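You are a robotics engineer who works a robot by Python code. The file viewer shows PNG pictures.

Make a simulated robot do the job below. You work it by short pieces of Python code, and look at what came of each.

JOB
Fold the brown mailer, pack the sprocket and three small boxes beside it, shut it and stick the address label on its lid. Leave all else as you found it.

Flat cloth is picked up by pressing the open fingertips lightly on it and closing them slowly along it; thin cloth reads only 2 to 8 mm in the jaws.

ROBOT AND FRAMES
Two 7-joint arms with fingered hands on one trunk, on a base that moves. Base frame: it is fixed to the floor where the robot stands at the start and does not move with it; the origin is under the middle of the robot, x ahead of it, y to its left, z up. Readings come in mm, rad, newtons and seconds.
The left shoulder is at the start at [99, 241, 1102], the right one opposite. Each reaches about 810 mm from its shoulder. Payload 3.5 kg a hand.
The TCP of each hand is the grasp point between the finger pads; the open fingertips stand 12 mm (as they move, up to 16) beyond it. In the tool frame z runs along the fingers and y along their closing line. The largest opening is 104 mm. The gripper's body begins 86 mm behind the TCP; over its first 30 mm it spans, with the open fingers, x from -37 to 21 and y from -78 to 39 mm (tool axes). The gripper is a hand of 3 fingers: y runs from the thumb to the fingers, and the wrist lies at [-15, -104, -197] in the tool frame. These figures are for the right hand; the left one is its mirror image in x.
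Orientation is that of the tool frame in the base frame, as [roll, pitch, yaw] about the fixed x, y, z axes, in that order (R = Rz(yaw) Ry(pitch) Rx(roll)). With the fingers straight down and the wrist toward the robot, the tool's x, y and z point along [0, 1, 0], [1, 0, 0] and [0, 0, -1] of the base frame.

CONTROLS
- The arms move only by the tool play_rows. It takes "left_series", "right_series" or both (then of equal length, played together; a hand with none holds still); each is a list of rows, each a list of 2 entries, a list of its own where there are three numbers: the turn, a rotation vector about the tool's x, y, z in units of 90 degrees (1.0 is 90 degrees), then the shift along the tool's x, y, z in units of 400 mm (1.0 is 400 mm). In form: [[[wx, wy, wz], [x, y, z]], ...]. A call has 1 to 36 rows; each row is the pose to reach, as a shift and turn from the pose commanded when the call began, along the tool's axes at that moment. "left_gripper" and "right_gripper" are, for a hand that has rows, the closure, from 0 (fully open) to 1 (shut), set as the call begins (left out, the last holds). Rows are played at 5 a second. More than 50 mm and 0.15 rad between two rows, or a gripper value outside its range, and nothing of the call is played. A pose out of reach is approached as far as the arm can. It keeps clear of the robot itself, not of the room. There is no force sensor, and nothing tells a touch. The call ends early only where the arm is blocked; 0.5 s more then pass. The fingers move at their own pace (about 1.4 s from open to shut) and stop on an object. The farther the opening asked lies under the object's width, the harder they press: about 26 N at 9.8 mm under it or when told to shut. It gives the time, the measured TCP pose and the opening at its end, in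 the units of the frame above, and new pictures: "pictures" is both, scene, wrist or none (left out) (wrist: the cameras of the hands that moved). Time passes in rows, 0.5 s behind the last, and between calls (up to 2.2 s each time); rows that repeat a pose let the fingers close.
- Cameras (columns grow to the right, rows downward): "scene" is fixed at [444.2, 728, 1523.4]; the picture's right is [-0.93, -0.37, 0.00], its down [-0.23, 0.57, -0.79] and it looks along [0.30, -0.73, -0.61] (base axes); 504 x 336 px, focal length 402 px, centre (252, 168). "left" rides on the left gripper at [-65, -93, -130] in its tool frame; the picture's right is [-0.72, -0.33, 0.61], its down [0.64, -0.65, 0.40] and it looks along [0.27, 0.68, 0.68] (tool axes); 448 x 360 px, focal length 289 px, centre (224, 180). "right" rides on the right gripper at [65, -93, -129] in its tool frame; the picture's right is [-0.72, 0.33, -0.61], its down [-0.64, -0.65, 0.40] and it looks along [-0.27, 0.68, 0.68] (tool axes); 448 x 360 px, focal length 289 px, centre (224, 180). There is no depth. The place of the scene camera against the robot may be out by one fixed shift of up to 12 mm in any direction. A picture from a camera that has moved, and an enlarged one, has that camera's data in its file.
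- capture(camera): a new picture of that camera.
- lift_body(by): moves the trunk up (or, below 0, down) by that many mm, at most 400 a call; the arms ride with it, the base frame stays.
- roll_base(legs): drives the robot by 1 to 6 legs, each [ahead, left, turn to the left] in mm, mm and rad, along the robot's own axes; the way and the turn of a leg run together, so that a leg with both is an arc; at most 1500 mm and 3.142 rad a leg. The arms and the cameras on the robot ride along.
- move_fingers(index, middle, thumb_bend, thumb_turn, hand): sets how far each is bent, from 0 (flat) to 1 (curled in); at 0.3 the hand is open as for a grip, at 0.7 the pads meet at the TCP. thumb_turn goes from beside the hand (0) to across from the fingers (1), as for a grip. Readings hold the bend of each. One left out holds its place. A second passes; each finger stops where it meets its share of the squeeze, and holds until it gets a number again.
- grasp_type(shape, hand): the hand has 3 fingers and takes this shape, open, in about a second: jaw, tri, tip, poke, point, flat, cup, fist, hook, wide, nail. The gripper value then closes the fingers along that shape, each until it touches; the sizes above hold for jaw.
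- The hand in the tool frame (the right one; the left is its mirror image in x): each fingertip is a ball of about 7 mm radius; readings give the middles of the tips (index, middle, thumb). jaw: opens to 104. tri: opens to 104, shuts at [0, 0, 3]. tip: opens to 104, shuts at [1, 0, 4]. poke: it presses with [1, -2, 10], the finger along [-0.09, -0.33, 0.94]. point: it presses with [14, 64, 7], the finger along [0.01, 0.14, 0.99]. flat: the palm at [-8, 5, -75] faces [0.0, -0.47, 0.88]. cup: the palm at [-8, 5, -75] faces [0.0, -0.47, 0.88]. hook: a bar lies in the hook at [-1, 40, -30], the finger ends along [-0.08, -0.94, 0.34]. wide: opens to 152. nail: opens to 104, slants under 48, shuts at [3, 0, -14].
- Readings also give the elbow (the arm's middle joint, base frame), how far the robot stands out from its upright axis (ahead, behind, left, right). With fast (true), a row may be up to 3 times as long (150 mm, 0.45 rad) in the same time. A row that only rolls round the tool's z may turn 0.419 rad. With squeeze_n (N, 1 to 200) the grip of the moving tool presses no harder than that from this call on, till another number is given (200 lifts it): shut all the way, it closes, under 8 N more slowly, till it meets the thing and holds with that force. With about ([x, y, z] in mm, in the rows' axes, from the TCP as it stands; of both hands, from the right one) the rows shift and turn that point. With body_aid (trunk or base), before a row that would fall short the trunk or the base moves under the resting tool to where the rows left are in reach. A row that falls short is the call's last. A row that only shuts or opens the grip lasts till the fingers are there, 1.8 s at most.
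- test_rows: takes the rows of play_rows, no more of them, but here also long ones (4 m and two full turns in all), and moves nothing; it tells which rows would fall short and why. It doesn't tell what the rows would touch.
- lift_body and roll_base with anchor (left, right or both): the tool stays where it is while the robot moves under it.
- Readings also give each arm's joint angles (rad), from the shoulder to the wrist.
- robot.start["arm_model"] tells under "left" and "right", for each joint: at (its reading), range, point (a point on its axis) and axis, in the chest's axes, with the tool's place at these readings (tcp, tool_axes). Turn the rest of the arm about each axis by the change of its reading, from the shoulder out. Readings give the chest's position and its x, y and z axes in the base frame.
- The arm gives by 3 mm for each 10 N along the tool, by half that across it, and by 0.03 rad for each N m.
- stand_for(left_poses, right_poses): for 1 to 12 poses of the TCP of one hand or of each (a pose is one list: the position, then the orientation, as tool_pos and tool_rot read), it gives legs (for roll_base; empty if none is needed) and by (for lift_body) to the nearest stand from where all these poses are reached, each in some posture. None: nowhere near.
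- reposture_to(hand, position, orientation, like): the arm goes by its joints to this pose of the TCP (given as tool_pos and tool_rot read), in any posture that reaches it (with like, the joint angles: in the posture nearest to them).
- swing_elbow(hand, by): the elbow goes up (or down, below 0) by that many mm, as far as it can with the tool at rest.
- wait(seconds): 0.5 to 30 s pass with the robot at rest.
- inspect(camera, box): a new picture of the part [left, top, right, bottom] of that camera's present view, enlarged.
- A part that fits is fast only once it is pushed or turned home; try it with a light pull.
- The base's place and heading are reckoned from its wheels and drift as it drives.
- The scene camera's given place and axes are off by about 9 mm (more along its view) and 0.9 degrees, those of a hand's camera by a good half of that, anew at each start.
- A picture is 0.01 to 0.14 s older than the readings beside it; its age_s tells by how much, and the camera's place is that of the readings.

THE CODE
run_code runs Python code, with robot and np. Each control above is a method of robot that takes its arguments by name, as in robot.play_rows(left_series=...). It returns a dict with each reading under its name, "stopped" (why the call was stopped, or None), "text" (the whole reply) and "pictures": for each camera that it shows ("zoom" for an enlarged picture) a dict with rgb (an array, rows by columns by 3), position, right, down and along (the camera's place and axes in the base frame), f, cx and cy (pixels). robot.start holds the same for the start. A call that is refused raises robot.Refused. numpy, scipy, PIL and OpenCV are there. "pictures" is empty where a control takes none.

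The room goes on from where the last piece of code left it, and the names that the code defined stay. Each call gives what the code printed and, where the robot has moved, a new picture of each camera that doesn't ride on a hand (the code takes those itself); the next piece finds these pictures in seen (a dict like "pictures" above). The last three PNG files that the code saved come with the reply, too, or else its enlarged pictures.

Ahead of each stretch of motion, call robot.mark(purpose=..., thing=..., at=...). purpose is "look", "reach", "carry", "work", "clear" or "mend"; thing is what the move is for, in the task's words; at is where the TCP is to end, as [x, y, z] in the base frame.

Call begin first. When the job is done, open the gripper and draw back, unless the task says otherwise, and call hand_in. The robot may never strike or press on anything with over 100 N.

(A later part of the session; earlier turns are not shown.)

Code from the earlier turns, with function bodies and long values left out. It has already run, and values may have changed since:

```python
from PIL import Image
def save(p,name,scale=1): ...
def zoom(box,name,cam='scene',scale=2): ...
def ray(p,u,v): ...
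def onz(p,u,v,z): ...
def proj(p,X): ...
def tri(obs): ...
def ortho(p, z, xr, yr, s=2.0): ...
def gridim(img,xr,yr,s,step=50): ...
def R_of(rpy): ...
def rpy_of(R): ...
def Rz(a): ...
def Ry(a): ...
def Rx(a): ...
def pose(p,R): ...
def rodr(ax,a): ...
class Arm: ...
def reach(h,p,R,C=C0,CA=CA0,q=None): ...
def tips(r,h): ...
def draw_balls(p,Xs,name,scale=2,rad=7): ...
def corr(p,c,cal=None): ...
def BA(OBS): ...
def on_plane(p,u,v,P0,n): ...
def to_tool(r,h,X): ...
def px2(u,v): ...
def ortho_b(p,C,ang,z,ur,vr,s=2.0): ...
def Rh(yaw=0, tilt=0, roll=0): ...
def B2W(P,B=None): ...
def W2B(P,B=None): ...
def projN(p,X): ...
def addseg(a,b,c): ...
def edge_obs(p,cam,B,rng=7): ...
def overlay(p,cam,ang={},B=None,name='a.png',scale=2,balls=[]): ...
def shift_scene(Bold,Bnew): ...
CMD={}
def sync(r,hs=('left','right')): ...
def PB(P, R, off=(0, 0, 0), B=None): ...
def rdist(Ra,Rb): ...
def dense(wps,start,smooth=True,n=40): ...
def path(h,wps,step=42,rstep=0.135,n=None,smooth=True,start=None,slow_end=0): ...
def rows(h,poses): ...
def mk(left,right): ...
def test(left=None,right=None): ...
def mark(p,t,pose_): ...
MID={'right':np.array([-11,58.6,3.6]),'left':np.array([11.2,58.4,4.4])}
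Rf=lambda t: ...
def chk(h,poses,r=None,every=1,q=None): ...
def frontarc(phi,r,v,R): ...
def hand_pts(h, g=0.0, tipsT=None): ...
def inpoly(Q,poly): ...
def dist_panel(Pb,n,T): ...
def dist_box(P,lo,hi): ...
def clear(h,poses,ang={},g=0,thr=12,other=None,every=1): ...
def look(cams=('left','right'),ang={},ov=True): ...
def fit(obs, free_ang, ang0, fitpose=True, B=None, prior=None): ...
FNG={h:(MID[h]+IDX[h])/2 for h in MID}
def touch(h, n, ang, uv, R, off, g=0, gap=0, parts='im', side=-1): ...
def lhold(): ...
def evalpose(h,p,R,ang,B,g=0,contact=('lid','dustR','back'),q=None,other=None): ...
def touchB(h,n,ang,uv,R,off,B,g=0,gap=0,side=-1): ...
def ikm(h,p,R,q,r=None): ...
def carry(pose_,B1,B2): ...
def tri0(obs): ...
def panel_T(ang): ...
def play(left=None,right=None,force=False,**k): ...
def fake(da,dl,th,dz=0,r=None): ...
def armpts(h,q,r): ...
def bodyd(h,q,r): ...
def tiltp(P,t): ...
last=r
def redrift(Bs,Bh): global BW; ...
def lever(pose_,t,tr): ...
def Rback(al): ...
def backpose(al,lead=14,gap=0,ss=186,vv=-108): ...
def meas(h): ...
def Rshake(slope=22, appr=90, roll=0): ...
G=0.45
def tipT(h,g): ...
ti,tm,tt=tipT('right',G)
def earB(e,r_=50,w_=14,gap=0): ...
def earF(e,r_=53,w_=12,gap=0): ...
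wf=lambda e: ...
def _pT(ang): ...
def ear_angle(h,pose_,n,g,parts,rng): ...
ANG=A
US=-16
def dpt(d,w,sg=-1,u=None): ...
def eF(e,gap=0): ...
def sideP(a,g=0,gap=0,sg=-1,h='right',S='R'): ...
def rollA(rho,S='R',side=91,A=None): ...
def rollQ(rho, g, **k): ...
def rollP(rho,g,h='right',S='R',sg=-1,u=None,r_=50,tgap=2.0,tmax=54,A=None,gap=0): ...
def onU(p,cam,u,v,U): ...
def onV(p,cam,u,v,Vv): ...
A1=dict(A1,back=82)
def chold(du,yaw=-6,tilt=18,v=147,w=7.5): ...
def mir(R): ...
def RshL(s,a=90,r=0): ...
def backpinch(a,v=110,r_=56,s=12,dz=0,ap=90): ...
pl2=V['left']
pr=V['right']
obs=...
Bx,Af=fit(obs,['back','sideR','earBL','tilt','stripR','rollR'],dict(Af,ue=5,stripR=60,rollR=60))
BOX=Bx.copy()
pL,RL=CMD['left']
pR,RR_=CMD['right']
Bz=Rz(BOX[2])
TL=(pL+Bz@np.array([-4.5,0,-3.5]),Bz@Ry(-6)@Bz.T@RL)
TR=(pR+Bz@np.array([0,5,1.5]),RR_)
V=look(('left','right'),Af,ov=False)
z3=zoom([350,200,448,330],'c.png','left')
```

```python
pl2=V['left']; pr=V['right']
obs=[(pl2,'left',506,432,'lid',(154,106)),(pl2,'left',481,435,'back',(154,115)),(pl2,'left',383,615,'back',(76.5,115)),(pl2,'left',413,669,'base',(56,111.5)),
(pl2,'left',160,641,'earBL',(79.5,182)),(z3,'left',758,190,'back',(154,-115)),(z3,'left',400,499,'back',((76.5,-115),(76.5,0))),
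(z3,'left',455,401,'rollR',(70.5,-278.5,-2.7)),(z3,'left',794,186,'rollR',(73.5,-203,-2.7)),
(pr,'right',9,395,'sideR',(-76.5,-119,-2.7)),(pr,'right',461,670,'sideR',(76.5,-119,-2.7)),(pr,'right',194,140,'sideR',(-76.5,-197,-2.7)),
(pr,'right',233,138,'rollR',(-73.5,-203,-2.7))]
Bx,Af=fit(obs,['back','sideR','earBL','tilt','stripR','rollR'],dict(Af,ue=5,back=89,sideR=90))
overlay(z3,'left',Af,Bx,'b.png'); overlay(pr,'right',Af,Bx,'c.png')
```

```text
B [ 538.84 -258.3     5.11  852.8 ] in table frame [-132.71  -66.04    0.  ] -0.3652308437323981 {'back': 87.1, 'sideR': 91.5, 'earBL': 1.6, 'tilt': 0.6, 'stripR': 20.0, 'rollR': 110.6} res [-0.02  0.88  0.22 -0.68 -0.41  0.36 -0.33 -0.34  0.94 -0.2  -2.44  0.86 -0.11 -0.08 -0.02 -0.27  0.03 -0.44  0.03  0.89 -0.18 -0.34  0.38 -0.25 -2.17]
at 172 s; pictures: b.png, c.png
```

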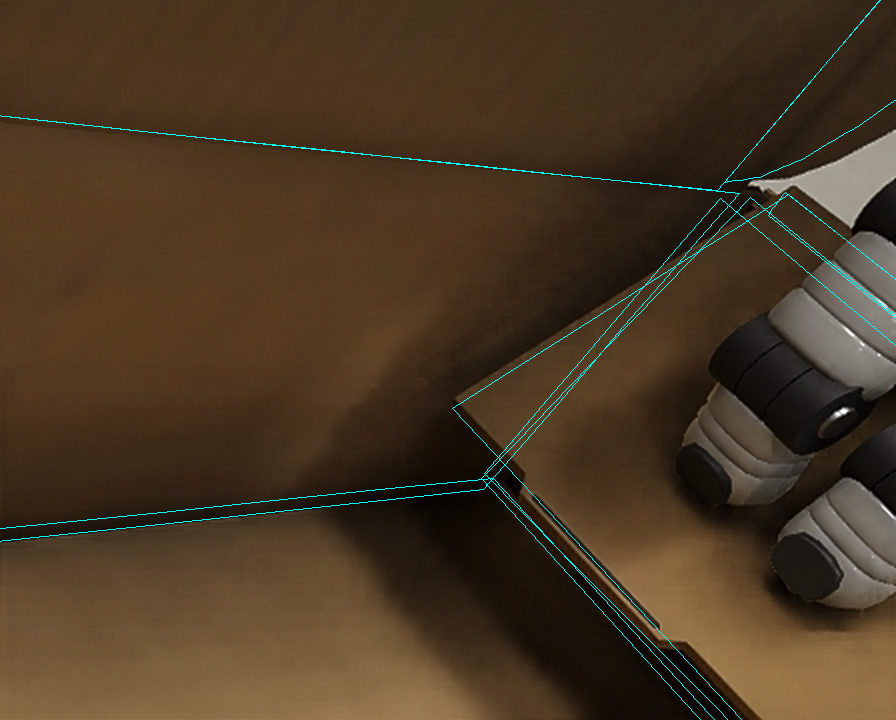

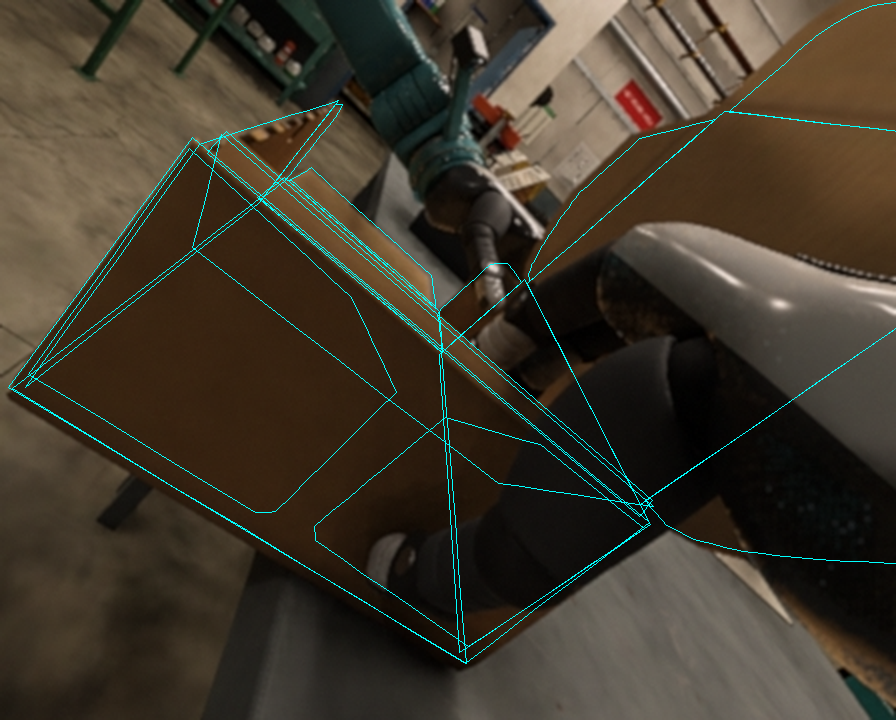

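```python
BOX=Bx.copy(); A1['back']=88
P1=rollP(137,0.55,u=28,tgap=-1,tmax=28); P2=rollP(152,0.66,u=28,tgap=-1,tmax=12); P3=PB((28,-115.5,27),Rh(90,3))
for P_,g,rho in ((P1,.55,137),(P2,.66,152),(P3,.92,178)): clear('right',[P_],rollA(rho),g=g,thr=4)
test(right=path('right',[P1,P2,P3]))
mark('work','brown mailer: right roll-over',P3)
r=play(right=path('right',[P1],n=1),rg=0.55)
r=play(right=path('right',[P2],n=2),rg=0.66)
V=look(('left','right'),rollA(152),ov=False); z3=zoom([350,200,448,330],'c.png','left')
```

```text
rho 137 tilt 25 F [ 28. -72.  45.] T [  25. -128.   20.]
 rho 152 tilt 12 F [ 28. -82.  36.] T [  26. -131.   26.]
r 0 ['sideR/t 1', 'rollR/i -0']
r 0 ['sideR/t 3', 'rollR/i -0']
r 0 ['earBR/i 2', 'sideR/t 0', 'rollR/i -2']
TEST 0 4 every row is in reach
right fingertips at the last pose, as now bent (base frame): [[568.0, -343.0, 877.0], [584.0, -339.0, 877.0], [579.0, -405.0, 874.0]]
right n 1 tcpB [  24.3  -100.66   33.7 ] errB [-1.2   0.35 -1.96] rot err 0.003 open 43.5 tipsB [[18.6, -73.8, 42.4], [35.0, -73.3, 41.9], [24.5, -128.1, 17.5]] q [0.827, 0.899, -1.26, 1.59, -0.871, 0.737, 1.597]
right n 2 tcpB [  23.42 -109.32   32.1 ] errB [-2.08 -2.94 -2.38] rot err 0.002 open 32.2 tipsB [[17.2, -90.6, 32.9], [34.1, -89.3, 34.2], [23.2, -130.2, 25.5]] q [1.04, 0.908, -1.471, 1.696, -1.189, 0.677, 1.991]
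at 174 s; pictures: scene, a.png, b.png, c.png
```

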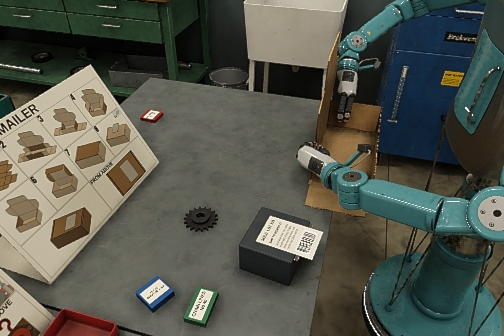

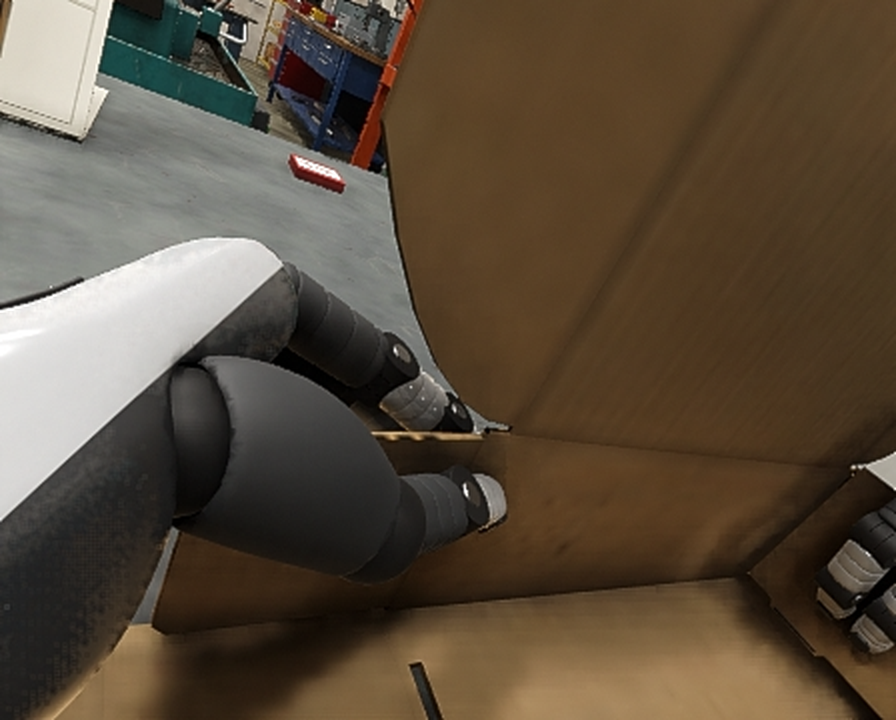

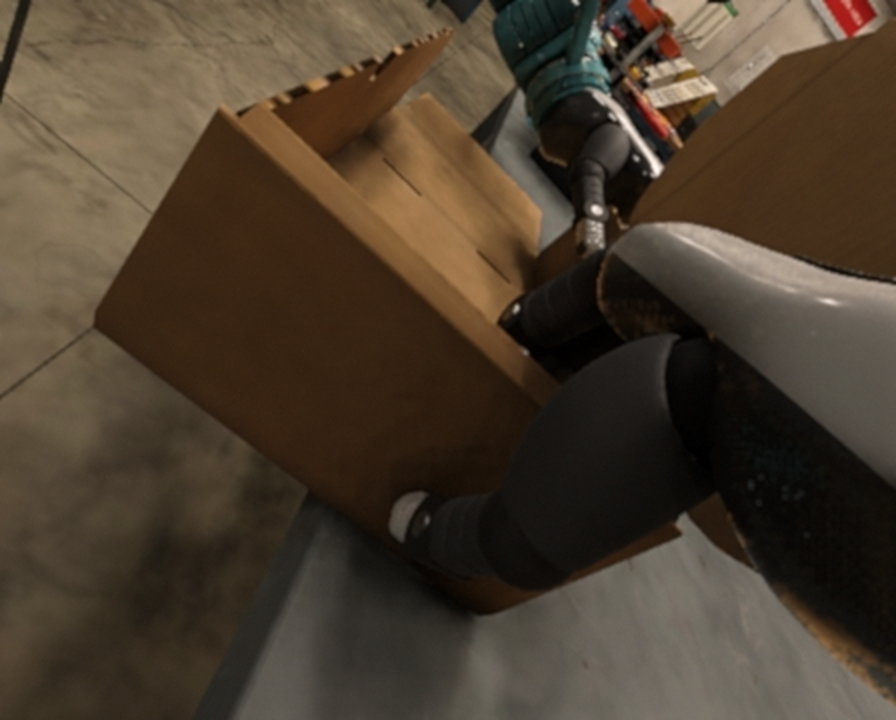

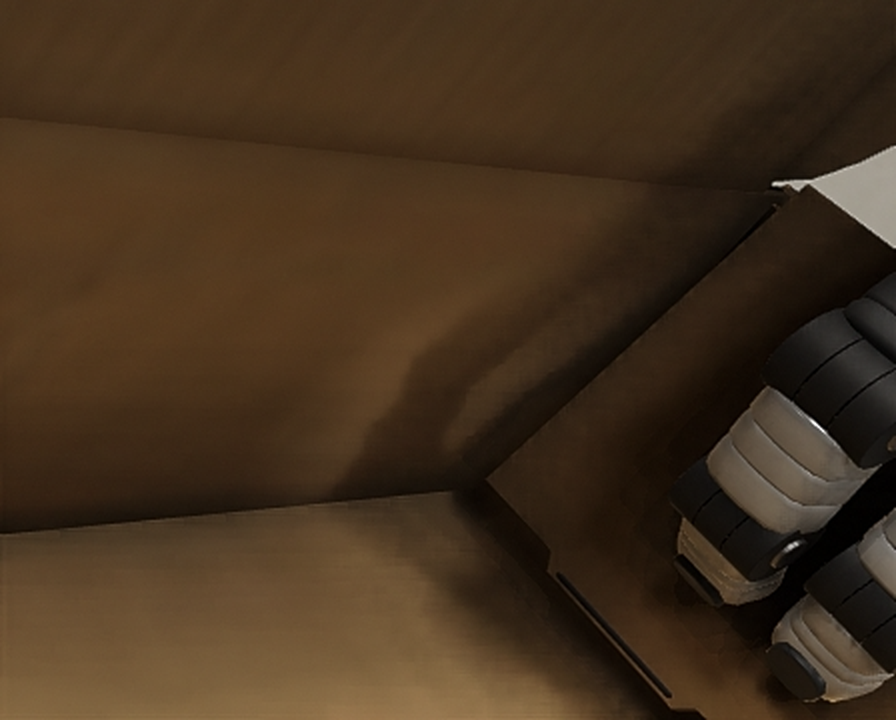

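```python
P3=PB((26,-115,28),Rh(90,4))
r=play(right=path('right',[P3],n=3),rg=1.0)
V=look(('left','right'),rollA(178),ov=False); z3=zoom([350,200,448,360],'c.png','left')
```

```text
right n 3 tcpB [  24.6  -115.25   27.2 ] errB [-1.4  -0.25 -0.8 ] rot err 0.003 open 12.8 tipsB [[18.8, -107.1, 26.3], [35.5, -106.4, 25.3], [24.6, -124.9, 25.2]] q [1.136, 0.887, -1.566, 1.728, -1.374, 0.7, 2.208]
at 175 s; pictures: scene, a.png, b.png, c.png
```

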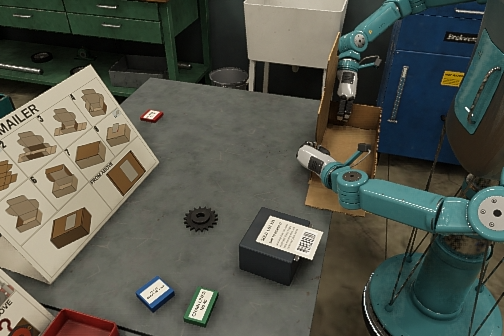

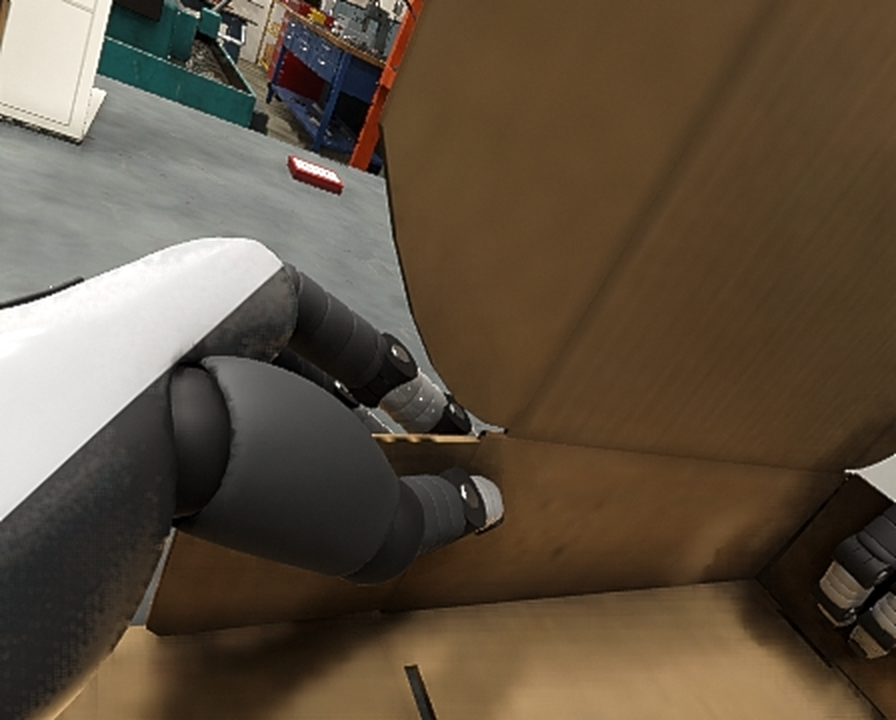

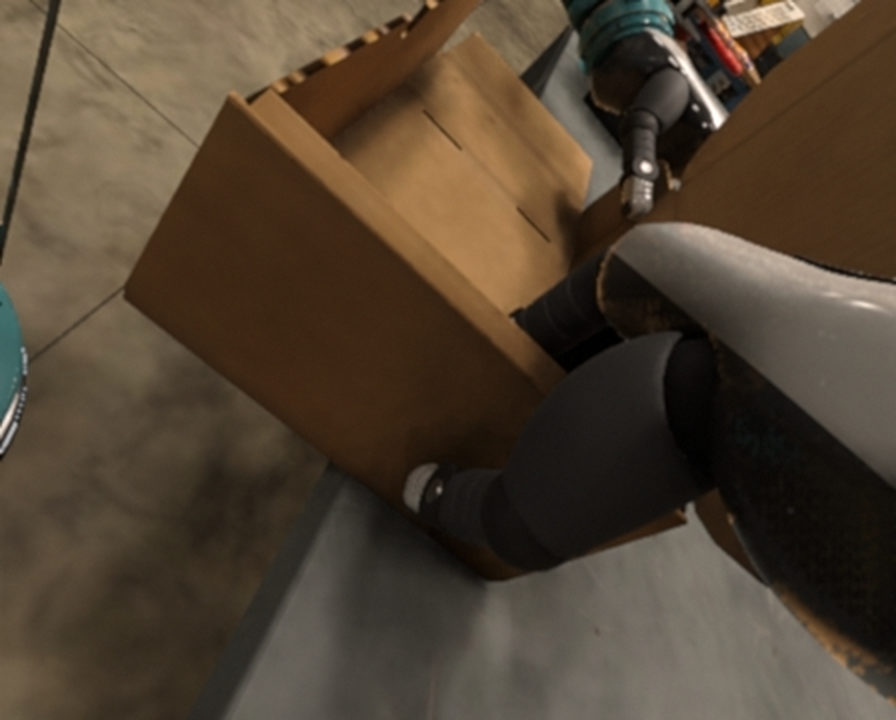

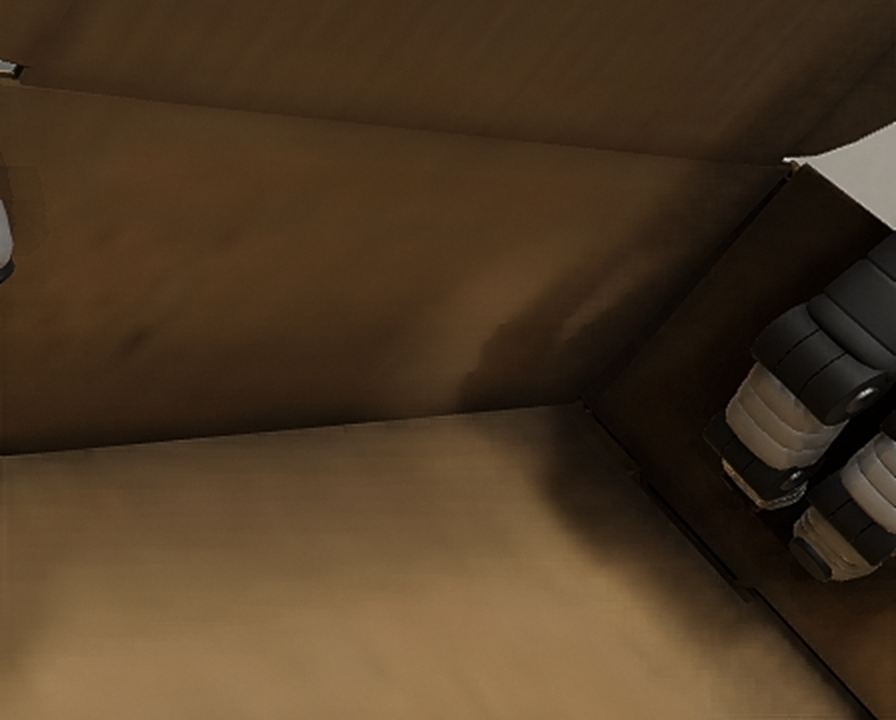

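```python
def bright(z,name,g=0.55,scale=2):
    a=(z['rgb']/255.)**g; Image.fromarray((a*255).astype('uint8')).resize((a.shape[1]*scale,a.shape[0]*scale),Image.LANCZOS).save(name)
z3=zoom([372,285,448,360],'c.png','left'); bright(z3,'a.png')
z5=zoom([315,90,395,145],'c.png'); bright(z5,'c.png',0.6)
```

```text
at 175 s; pictures: a.png, c.png
```

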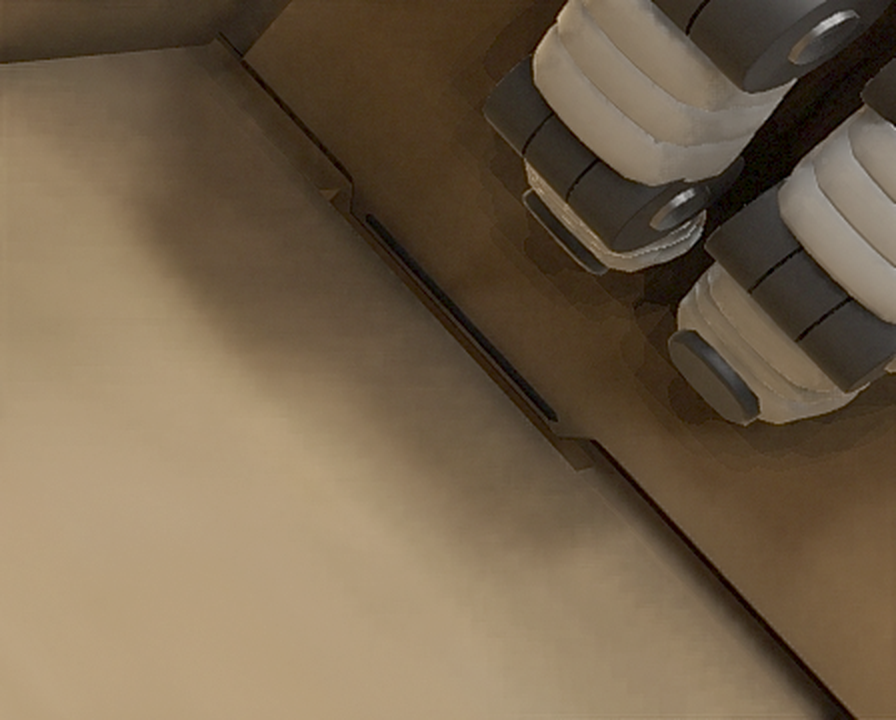

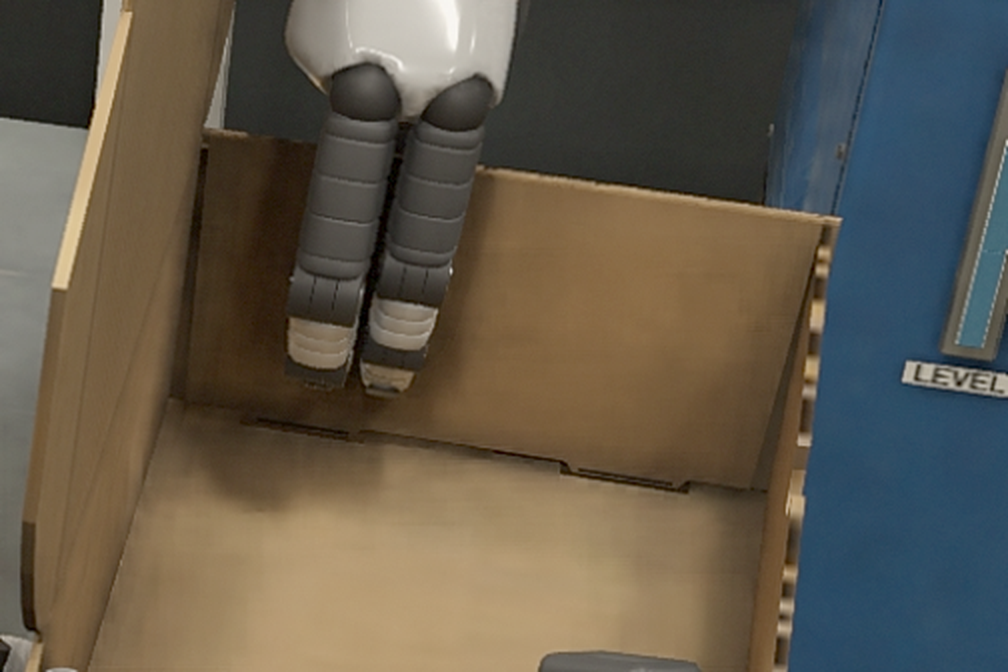

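```python
print(G,tm,tt,ANG,MID,FNG,US)
def MP(pose,B=None):
    B=BOX if B is None else B
    P=W2B(pose[0],B)*[1,-1,1]; R=mir(Rz(-B[2])@pose[1]); return (B2W(P,B),Rz(B[2])@R)
def swapA(A): return {(k[:-1]+{'L':'R','R':'L'}[k[-1]] if k[-1] in 'LR' else k):v for k,v in A.items()}
G=0.45; tm=tipT('right',G)[1]; tt=tipT('right',G)[2]
seq={'eB':[MP(earB(e)) for e in (0,45,90,125)],'eF':[MP(earF(e)) for e in (0,45,90,125)],
 'side':[MP(PB((-56,-250,-42),Rh(38,54),FNG['right']))]+[MP(sideP(a)) for a in (0,25,50,75,90)],
 'roll':[MP(rollP(rho,g,u=0)) for rho,g in ((30,0.2),(60,0.38),(90,0.38),(120,0.46),(150,0.66))]+[MP(PB((0,-115,28),Rh(90,4)))]}
B2=BOX.copy(); B2[:2]=B2W((25,0,0))[:2]
for k,ps in seq.items():
    print(k); chk('left',[carry(p,BOX,B2) for p in ps])
```

```text
0.45 [-11.    35.38   3.78] [  0.   -36.44   2.56] {'front': np.float64(92.5), 'back': np.float64(79.9), 'lid': np.float64(0.1), 'earBR': np.float64(80.4), 'earFR': np.float64(63.9)} {'right': array([-11. ,  58.6,   3.6]), 'left': array([11.2, 58.4,  4.4])} {'right': array([-2.35, 58.45,  3.5 ]), 'left': array([ 2.65, 58.05,  3.65])} -16
 rho 30 tilt 54 F [  0. -96. 129.] T [  -2. -154.   51.]
 rho 60 tilt 44 F [  0. -73. 111.] T [  -2. -130.   57.]
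 rho 90 tilt 30 F [ -0. -62.  84.] T [  -3. -131.   46.]
 rho 120 tilt 23 F [  0. -65.  58.] T [  -2. -130.   31.]
 rho 150 tilt 7 F [ -0. -80.  37.] T [  -3. -130.   32.]
eB
0 tcp [ 78. 160.  31.] wrist [-34. 334. 117.] elb [-259.  453.  232.] q [ 0.61  0.81 -1.1   1.52  2.04 -0.24  0.23] m0.82 j5 
1 tcp [ 42. 155.  31.] wrist [-61. 334. 118.] elb [-284.  461.  229.] q [ 0.49  0.85 -1.01  1.62  1.94 -0.28  0.27] m0.89 j4 
2 tcp [ 19. 130.  32.] wrist [-65. 318. 118.] elb [-288.  454.  219.] q [ 0.45  0.82 -0.97  1.65  1.87 -0.36  0.28] m0.86 j4 
3 tcp [ 20. 102.  32.] wrist [-46. 297. 118.] elb [-274.  434.  206.] q [ 0.48  0.73 -0.94  1.6   1.81 -0.47  0.27] m0.91 j4 
eF
0 tcp [-24. 178.  19.] wrist [-173.  336.   69.] elb [-426.  401.  169.] q [-0.21  0.6  -0.32  1.77  2.13 -0.33 -0.57] m0.74 j5 
1 tcp [ 15. 168.  15.] wrist [-135.  327.   65.] elb [-393.  385.  155.] q [-0.07  0.53 -0.34  1.66  1.98 -0.36 -0.44] m0.85 j4 
2 tcp [ 37. 133.  15.] wrist [-113.  292.   65.] elb [-370.  369.  145.] q [ 0.01  0.47 -0.43  1.63  1.83 -0.3  -0.31] m0.87 j2 
3 tcp [33. 99. 16.] wrist [-104.  268.   66.] elb [-359.  357.  141.] q [ 0.05  0.43 -0.48  1.61  1.74 -0.34 -0.26] m0.83 j2 
side
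0 tcp [-62. 271. -87.] wrist [-227.  419.  -56.] elb [-410.  319.  131.] q [-0.14  0.25  0.2   1.08  2.22 -1.22 -2.26] m0.64 j5 
1 tcp [-62. 271. -83.] wrist [-227.  419.  -51.] elb [-408.  302.  127.] q [-0.13  0.18  0.33  1.11  2.08 -1.27 -2.2 ] m0.58 j2 
2 tcp [-57. 272.  -6.] wrist [-202.  439.   25.] elb [-429.  316.  133.] q [-0.2   0.23  0.35  1.45  2.   -1.27 -1.89] m0.63 j2 
3 tcp [-32. 247.  50.] wrist [-121.  449.   81.] elb [-378.  354.  139.] q [-0.02  0.36  0.21  1.48  1.98 -1.41 -1.69] m0.60 j6 
4 tcp [  1. 200.  84.] wrist [-14. 421. 115.] elb [-286.  369.  158.] q [ 0.31  0.41 -0.06  1.28  2.   -1.58 -1.63] m0.43 j6 
5 tcp [  5. 165.  92.] wrist [ 13. 386. 124.] elb [-263.  360.  162.] q [ 0.39  0.38 -0.17  1.25  2.   -1.59 -1.61] m0.42 j6 
roll
0 tcp [ 22. 127.  92.] wrist [ 38. 348. 123.] elb [-237.  364.  177.] q [ 0.51  0.41 -0.42  1.18  2.13 -1.46 -1.68] m0.55 j6 
1 tcp [ 23. 103.  87.] wrist [ 38. 315. 156.] elb [-237.  366.  177.] q [ 0.51  0.42 -0.47  1.34  1.96 -1.34 -1.52] m0.67 j6 
2 tcp [22. 97. 68.] wrist [ 38. 286. 186.] elb [-228.  376.  188.] q [ 0.57  0.47 -0.6   1.46  1.75 -1.25 -1.34] m0.76 j6 
3 tcp [23. 98. 48.] wrist [ 38. 271. 189.] elb [-221.  377.  192.] q [ 0.6   0.47 -0.67  1.47  1.65 -1.22 -1.27] m0.79 j6 
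4 tcp [ 22. 105.  38.] wrist [ 38. 233. 221.] elb [-198.  383.  213.] q [ 0.72  0.5  -0.85  1.56  1.42 -1.22 -1.01] m0.78 j6 
5 tcp [ 25. 115.  28.] wrist [ 40. 233. 217.] elb [-194.  386.  218.] q [ 0.75  0.51 -0.9   1.54  1.41 -1.22 -1.01] m0.79 j6
at 175 s; pictures: none, as the robot has not moved
```

```python
Bz=Rz(BOX[2]); pL,RL=CMD['left']; pR,RR_=CMD['right']
R1=(pR+[0,0,-5],RR_); R2=(pR+Bz@np.array([25,0,-1.5]),RR_)
L2=(pL+Bz@np.array([25,0,3]),Bz@Ry(3)@Bz.T@RL)
mark('carry','brown mailer',R2)
rp=[R1,R1]+path('right',[R2],start=R1,n=3); lp=[CMD['left']]*2+path('left',[L2],n=3)
r=play(left=lp,right=rp)
BOX=B2.copy(); A2=dict(A1,back=88,sideR=90.5,stripR=89,rollR=90)
V=look(('left','right'),A2); z3=zoom([372,275,448,360],'c.png','left'); bright(z3,'c.png')
```

```text
left n 5 tcpB [102.37 112.33  57.3 ] errB [1.02 0.97 3.26] rot err 0.001 open 0.0 tipsB [[108.4, 107.6, 61.7], [106.6, 113.6, 44.1], [96.7, 110.8, 56.0]] q [0.511, 0.583, -0.829, 1.365, 2.251, -0.433, -0.325]
right n 5 tcpB [  48.91 -112.8    27.2 ] errB [-2.09  2.2   0.7 ] rot err 0.008 open 9.3 tipsB [[44.7, -105.5, 25.0], [60.1, -104.7, 25.6], [49.0, -123.4, 24.1]] q [1.14, 0.833, -1.532, 1.614, -1.307, 0.75, 2.128]
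at 176 s; pictures: scene, a.png, b.png, c.png
```

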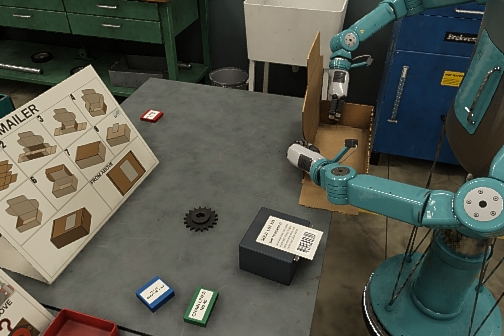

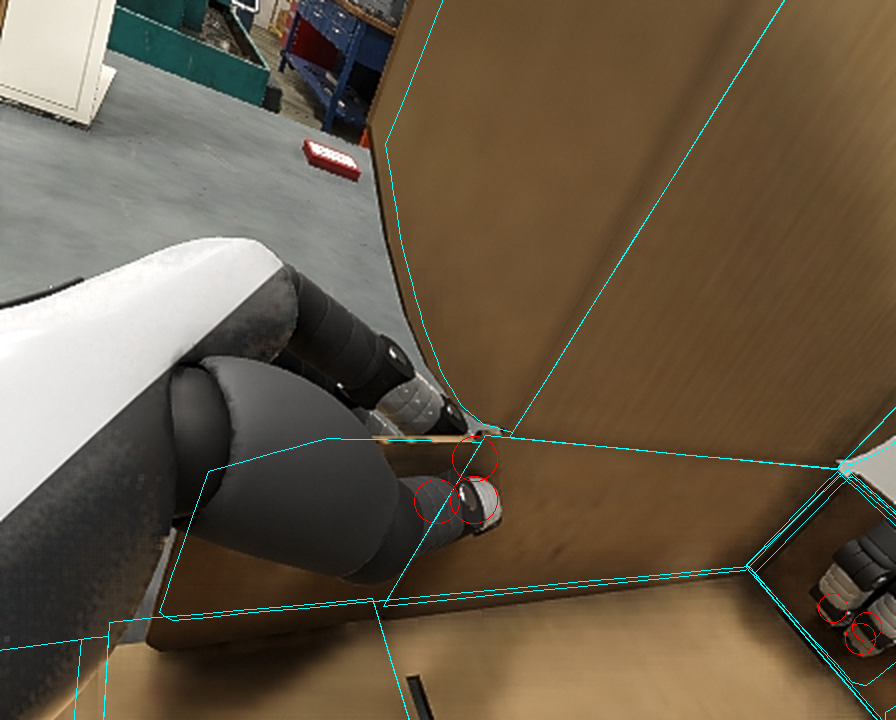

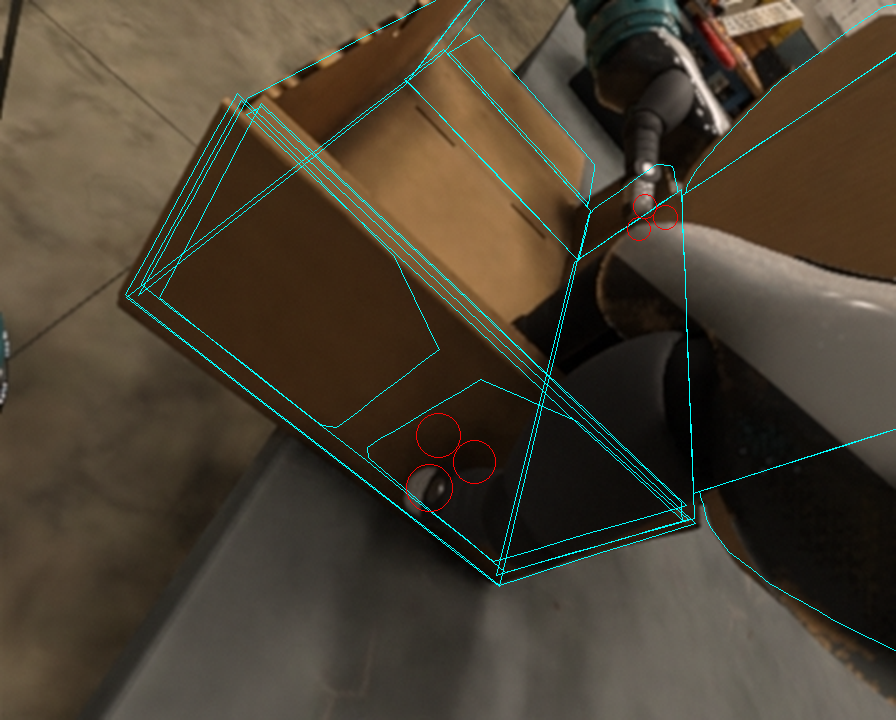

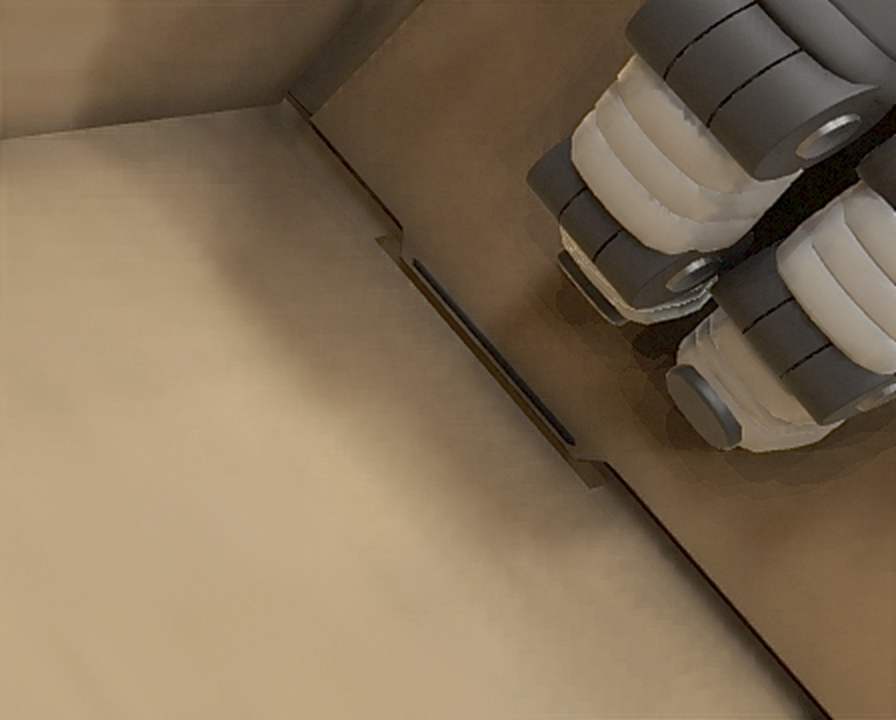

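```python
pl2=V['left']; pr=V['right']
obs=[(pl2,'left',503,432,'lid',(154,106)),(pl2,'left',479,435,'back',(154,115)),(pl2,'left',378,620,'back',(76.5,115)),(pl2,'left',413,676,'base',(56,111.5)),
(pl2,'left',159,651,'earBL',(79.5,182)),(z3,'left',284,101,'back',(76.5,-114.5)),(z3,'left',375,237,'base',(56,-109.5)),(z3,'left',590,488,'base',(24,-109.5)),
(pr,'right',118,303,'sideR',(-76.5,-119,-2.7)),(pr,'right',497,587,'sideR',(76.5,-119,-2.7)),(pr,'right',226,99,'sideR',(-76.5,-197,-2.7)),(pr,'right',416,105,'base',(-56,111.5)),(pr,'right',453,145,'base',(-24,111.5))]
Bx,A2=fit(obs,['back','sideR','earBL'],dict(A2,tilt=0)); BOX=Bx.copy()
A2.update(sideR=90.5,earBL=0)
HOLD=PB((54,28,-5),Rh(45,-0.5),MID['right']); print('thumb',W2B(HOLD[0]+HOLD[1]@tipT('right',0)[2]))
clear('right',[HOLD],A2,g=0,thr=20); chk('right',[HOLD])
def eBL(e,**k): return MP(earB(e,**k))
def eFL(e,**k): return MP(earF(e,**k))
es=[0,30,60,90,110,125]
clear('left',[eBL(e) for e in es],[dict(A2,back=89,earBL=e) for e in es],g=G,thr=10,other=([HOLD],0)); print()
clear('left',[eFL(e) for e in es],[dict(A2,back=87,earBL=90,earFL=e,front=93) for e in es],g=G,thr=10,other=([HOLD],0))
for e in es: print(e,W2B(eFL(e)[0]+np.array(tipT('left',G))@eFL(e)[1].T).round().tolist(),W2B(eBL(e)[0]+np.array(tipT('left',G))@eBL(e)[1].T).round().tolist())
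```

```text
B [ 559.91 -256.44    6.24  852.8 ] in table frame [-111.56  -66.19    0.  ] 0.7632107295874677 {'back': 82.5, 'sideR': 90.8, 'earBL': 0.6} res [-0.18  0.96 -0.16 -0.46  2.27  0.89  0.61  0.03  1.72 -0.27 -2.23 -0.22 -1.1  -0.98 -0.98 -0.91 -0.83 -0.39 -1.12 -0.73 -0.2  -0.35  2.06 -0.82  3.54 -0.7 ]
thumb [-37.42 -47.86  -2.57]
r 0 ['base/t -8', 'back/m 11', 'table/i -7']
0 tcp [ 5. -6. -1.] wrist [-54. -93. 197.] elb [-278. -246.  128.] q [ 0.24  0.12 -0.51  1.84 -2.83  1.29  2.97] m0.03 j5 ERR 2 1
l 0 ['earBL/m -0', 'sideL/m 8', 'table/m 8']
l 1 ['earBL/i -0', 'sideL/m 6', 'table/m 9']
l 2 ['earBL/i -0', 'sideL/m 6', 'table/m 9']
l 3 ['earBL/i -0', 'sideL/m 7', 'table/m 9']
l 4 ['base/m 7', 'earBL/i -0', 'sideL/m 8', 'table/m 9']
l 5 ['base/m 7', 'earBL/i -0', 'table/m 9']

l 0 ['earFL/t -1', 'sideL/t 6', 'stripL/m 9', 'table/m 9']
l 1 ['earFL/t -1', 'sideL/t 1', 'stripL/m 6', 'rollL/m 8', 'table/m 5']
l 2 ['earFL/t -0', 'sideL/t 1', 'table/m 5']
l 3 ['base/t 2', 'earFL/t -0', 'sideL/t 1', 'table/m 5']
l 4 ['base/t 1', 'earBL/i -7', 'earFL/t -0', 'sideL/m 2', 'table/m 5']
l 5 ['base/t 1', 'earBL/i -8', 'earFL/t -0', 'sideL/m 7', 'table/m 6']
0 [[-14.0, 179.0, 28.0], [-13.0, 186.0, 13.0], [-83.0, 168.0, 12.0]] [[89.0, 158.0, 28.0], [85.0, 165.0, 13.0], [17.0, 153.0, 36.0]]
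30 [[13.0, 176.0, 25.0], [14.0, 184.0, 10.0], [-56.0, 165.0, 9.0]] [[63.0, 156.0, 28.0], [59.0, 163.0, 13.0], [-9.0, 153.0, 37.0]]
60 [[35.0, 160.0, 25.0], [36.0, 167.0, 9.0], [-34.0, 149.0, 8.0]] [[43.0, 144.0, 29.0], [40.0, 151.0, 13.0], [-29.0, 144.0, 37.0]]
90 [[46.0, 135.0, 25.0], [47.0, 142.0, 9.0], [-23.0, 124.0, 8.0]] [[29.0, 123.0, 29.0], [27.0, 130.0, 14.0], [-42.0, 129.0, 37.0]]
110 [[46.0, 113.0, 25.0], [48.0, 120.0, 9.0], [-23.0, 105.0, 8.0]] [[27.0, 106.0, 29.0], [24.0, 113.0, 14.0], [-44.0, 115.0, 38.0]]
125 [[42.0, 97.0, 25.0], [44.0, 105.0, 10.0], [-28.0, 92.0, 9.0]] [[29.0, 92.0, 29.0], [27.0, 99.0, 14.0], [-41.0, 104.0, 37.0]]
at 176 s; pictures: none, as the robot has not moved
```

```python
HOLD=PB((53,22,-5),Rh(50,-0.5),MID['right'])
up1=PB((22,-113,70),Rh(88,3)); up2=PB((18,-100,108),Rh(80,2)); over=PB((8,-40,112),Rh(58,0)); pre=(HOLD[0]+[0,0,45],HOLD[1])
rp1=[CMD['right']]+path('right',[up1,up2],step=40)
rp2=path('right',[over,pre,HOLD],start=up2,slow_end=25)
clear('right',rp1,A2,g=0.62,thr=8); print(); clear('right',rp2,A2,g=0,thr=10,other=([CMD['left']],1))
test(right=rp1+rp2); chk('right',rp1+rp2,every=2)
```

```text
r 5 ['base/m 3', 'table/m 6']
r 6 ['base/t -8', 'table/i -7']
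TEST 0 11 every row is in reach
right fingertips at the last pose, as now bent (base frame): [[568.0, -264.0, 849.0], [581.0, -271.0, 849.0], [561.0, -281.0, 850.0]]
0 tcp [  28. -116.   26.] wrist [  40. -234.  216.] elb [-146. -420.  311.] q [ 1.13  0.83 -1.52  1.61 -1.32  0.76  2.13] m0.87 j7 
2 tcp [  21. -111.   82.] wrist [  27. -225.  274.] elb [-147. -435.  337.] q [ 1.23  0.9  -1.51  1.79 -1.43  0.8   2.41] m0.60 j7 
4 tcp [ 14. -78. 111.] wrist [  -3. -187.  305.] elb [-144. -428.  329.] q [ 1.19  0.87 -1.39  1.96 -1.79  0.86  2.96] m0.04 j7 
6 tcp [  8. -43. 112.] wrist [ -32. -141.  309.] elb [-216. -288.  157.] q [ 0.46  0.26 -0.45  2.05 -2.46  1.61  2.91] m0.10 j7 
8 tcp [  7. -16.  51.] wrist [ -46. -105.  249.] elb [-265. -234.  131.] q [ 0.29  0.07 -0.42  1.95 -2.77  1.5   2.86] m0.09 j5 
10 tcp [  7. -16.  -1.] wrist [ -47. -104.  197.] elb [-288. -227.  125.] q [ 0.21  0.04 -0.39  1.83 -2.81  1.34  2.77] m0.05 j5
at 176 s; pictures: scene
```

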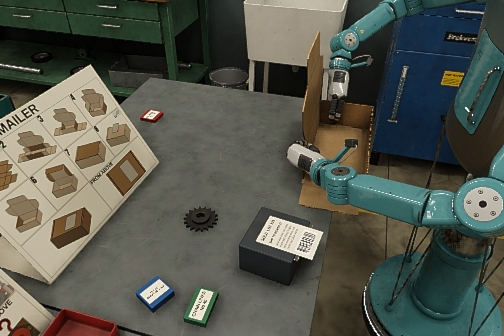

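```python
RHd=Ry(-6)@Rh(90,-0.5); print(RHd.round(2))
HOLD=PB((12,-31,-1.5),RHd); print('tips',W2B(HOLD[0]+np.array(tipT('right',0))@HOLD[1].T).round(1).tolist())
up1=PB((22,-114,70),Rh(90,3)); up2=PB((18,-104,104),Ry(-3)@Rh(90,2)); over=PB((12,-45,106),RHd); pre=(HOLD[0]+[0,0,50],HOLD[1])
rp1=[CMD['right']]+path('right',[up1,up2],step=40)
rp2=path('right',[over,pre,HOLD],start=up2,slow_end=25)
clear('right',rp1,A2,g=0.62,thr=8); print(); clear('right',rp2,dict(A2,back=91),g=0,thr=14,other=([CMD['left']],1))
test(right=rp1+rp2); chk('right',rp1+rp2,every=2)
for rho in (60,90,105,120,135,150): clear('right',[HOLD],rollA(rho,'L',A=dict(A2,back=89)),g=0,thr=14)
```

```text
[[-0.99  0.    0.1 ]
 [ 0.    1.   -0.01]
 [-0.1  -0.01 -0.99]]
tips [[6.4, 27.5, -6.0], [23.4, 27.6, -4.4], [12.2, -90.7, -3.2]]

r 1 ['stripR/t 12', 'rollR/t 12']
r 2 ['rollR/t 12']
r 3 ['base/i 3', 'rollR/t 12', 'table/i 6']
r 4 ['base/i -7', 'rollR/t 13', 'table/t -8']
TEST 0 8 every row is in reach
right fingertips at the last pose, as now bent (base frame): [[570.0, -280.0, 848.0], [584.0, -277.0, 850.0], [576.0, -297.0, 849.0]]
0 tcp [  28. -116.   26.] wrist [  40. -234.  216.] elb [-146. -420.  311.] q [ 1.13  0.83 -1.52  1.61 -1.32  0.76  2.13] m0.87 j7 
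2 tcp [  18. -104.  104.] wrist [  23. -215.  298.] elb [-144. -435.  347.] q [ 1.28  0.9  -1.5   1.84 -1.45  0.84  2.39] m0.61 j7 
4 tcp [ 12. -37.  91.] wrist [   6. -139.  289.] elb [-116. -389.  321.] q [ 1.22  0.71 -1.47  1.86 -1.76  0.87  2.68] m0.32 j7 
6 tcp [ 12. -31.  15.] wrist [   6. -134.  213.] elb [-136. -370.  264.] q [ 0.98  0.62 -1.37  1.7  -1.87  0.84  2.54] m0.46 j7 
7 tcp [ 12. -31.  -2.] wrist [   6. -134.  197.] elb [-144. -364.  249.] q [ 0.91  0.6  -1.31  1.66 -1.9   0.85  2.49] m0.51 j7 
r 0 ['base/i -7', 'rollR/t 13', 'table/t -8']
r 0 ['base/i -7', 'rollL/m 14', 'rollR/t 13', 'table/t -8']
r 0 ['base/i -7', 'rollL/m 6', 'rollR/t 13', 'table/t -8']
r 0 ['base/i -7', 'rollL/m 7', 'rollR/t 13', 'table/t -8']
r 0 ['base/i -7', 'rollR/t 13', 'table/t -8']
r 0 ['base/i -7', 'rollR/t 13', 'table/t -8']
at 176 s; pictures: scene
```

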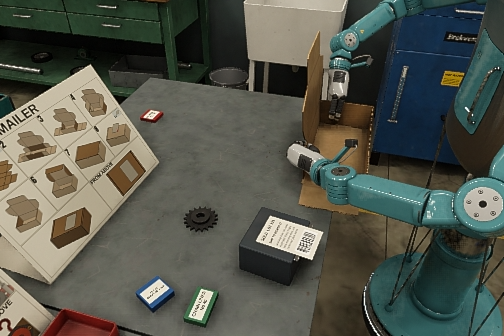

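```python
HOLD=PB((12,-34,-1.0),RHd); pre=(HOLD[0]+[0,0,50],HOLD[1]); over=PB((12,-46,106),RHd)
mark('clear','brown mailer: right wall',up2)
r=play(right=rp1,rg=0.62)
V=look(('left','right'),A2); z5=zoom([305,85,385,140],'c.png'); bright(z5,'c.png',0.6)
```

```text
right n 3 tcpB [  17.49 -104.08  103.5 ] errB [-0.51 -0.08 -0.5 ] rot err 0.003 open 39.2 tipsB [[11.6, -77.1, 99.9], [28.8, -76.7, 101.0], [17.4, -131.6, 99.1]] q [1.302, 0.899, -1.536, 1.845, -1.435, 0.82, 2.388]
at 178 s; pictures: scene, a.png, b.png, c.png
```

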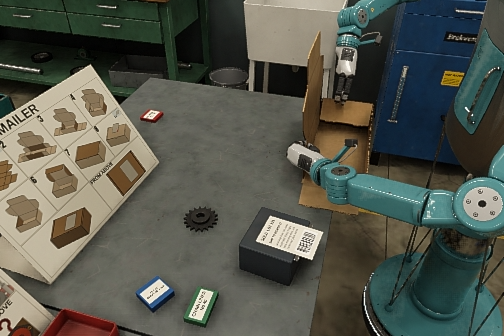

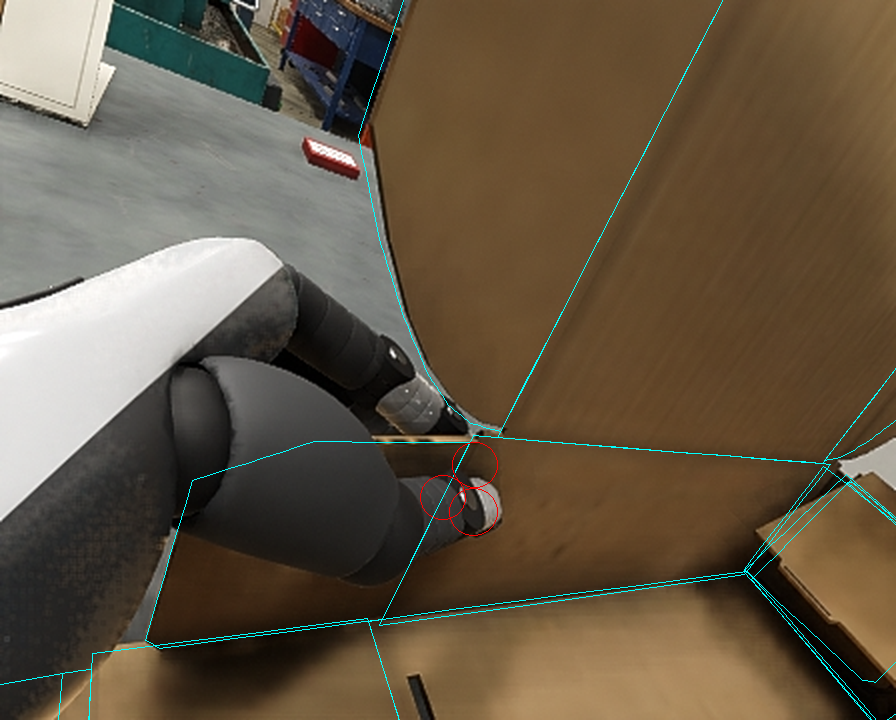

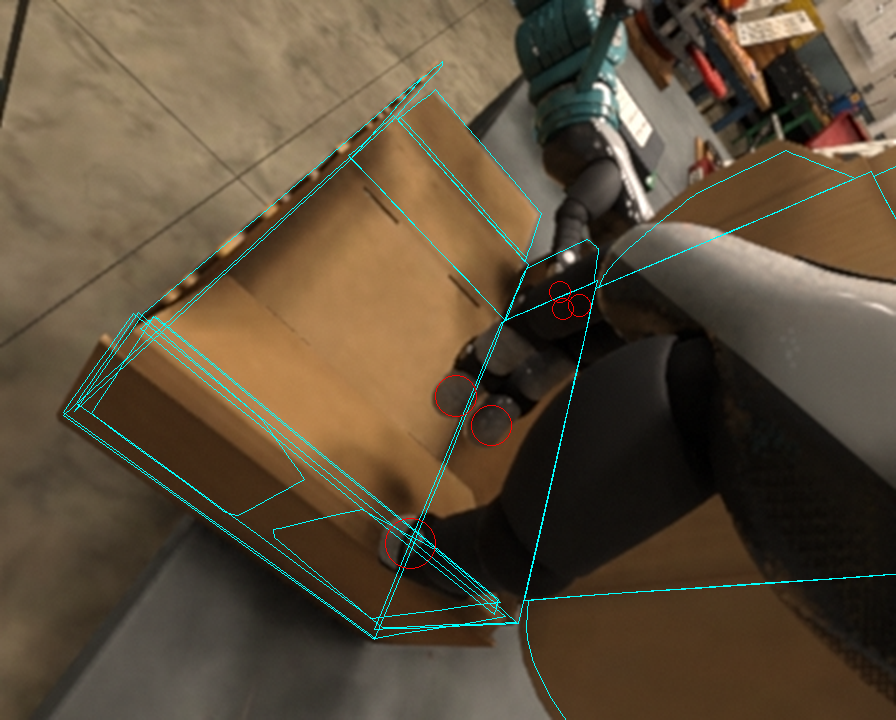

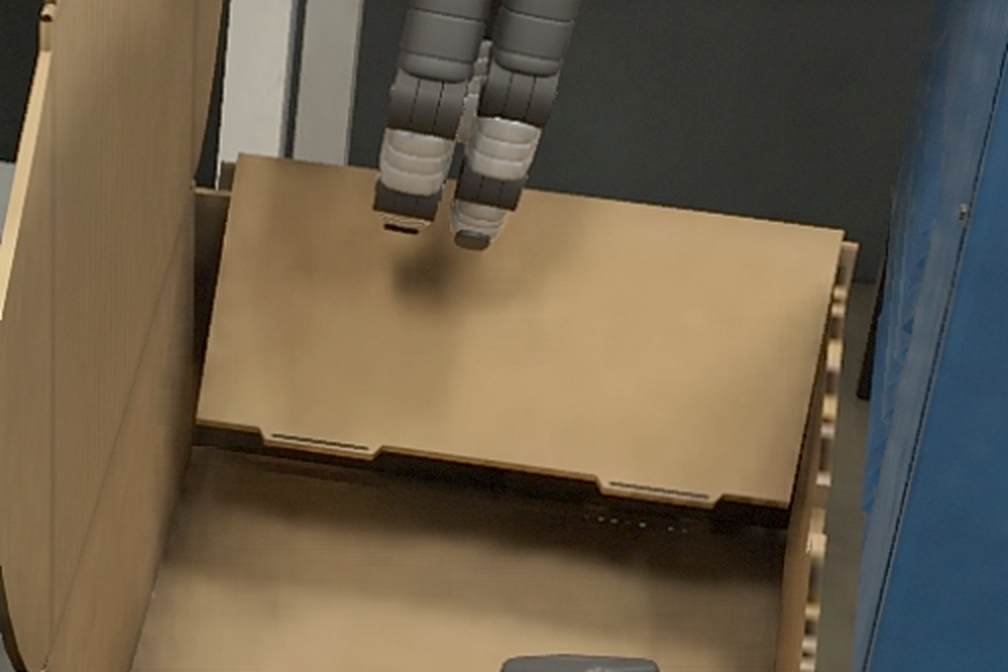

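```python
za=zoom([30,135,110,200],'a.png','right'); bright(za,'a.png',0.6)
zb=zoom([400,215,448,265],'b.png','left'); bright(zb,'b.png',0.6)
zc=zoom([200,275,290,345],'c.png','right'); bright(zc,'c.png',0.6)
```

```text
at 178 s; pictures: a.png, b.png, c.png
```

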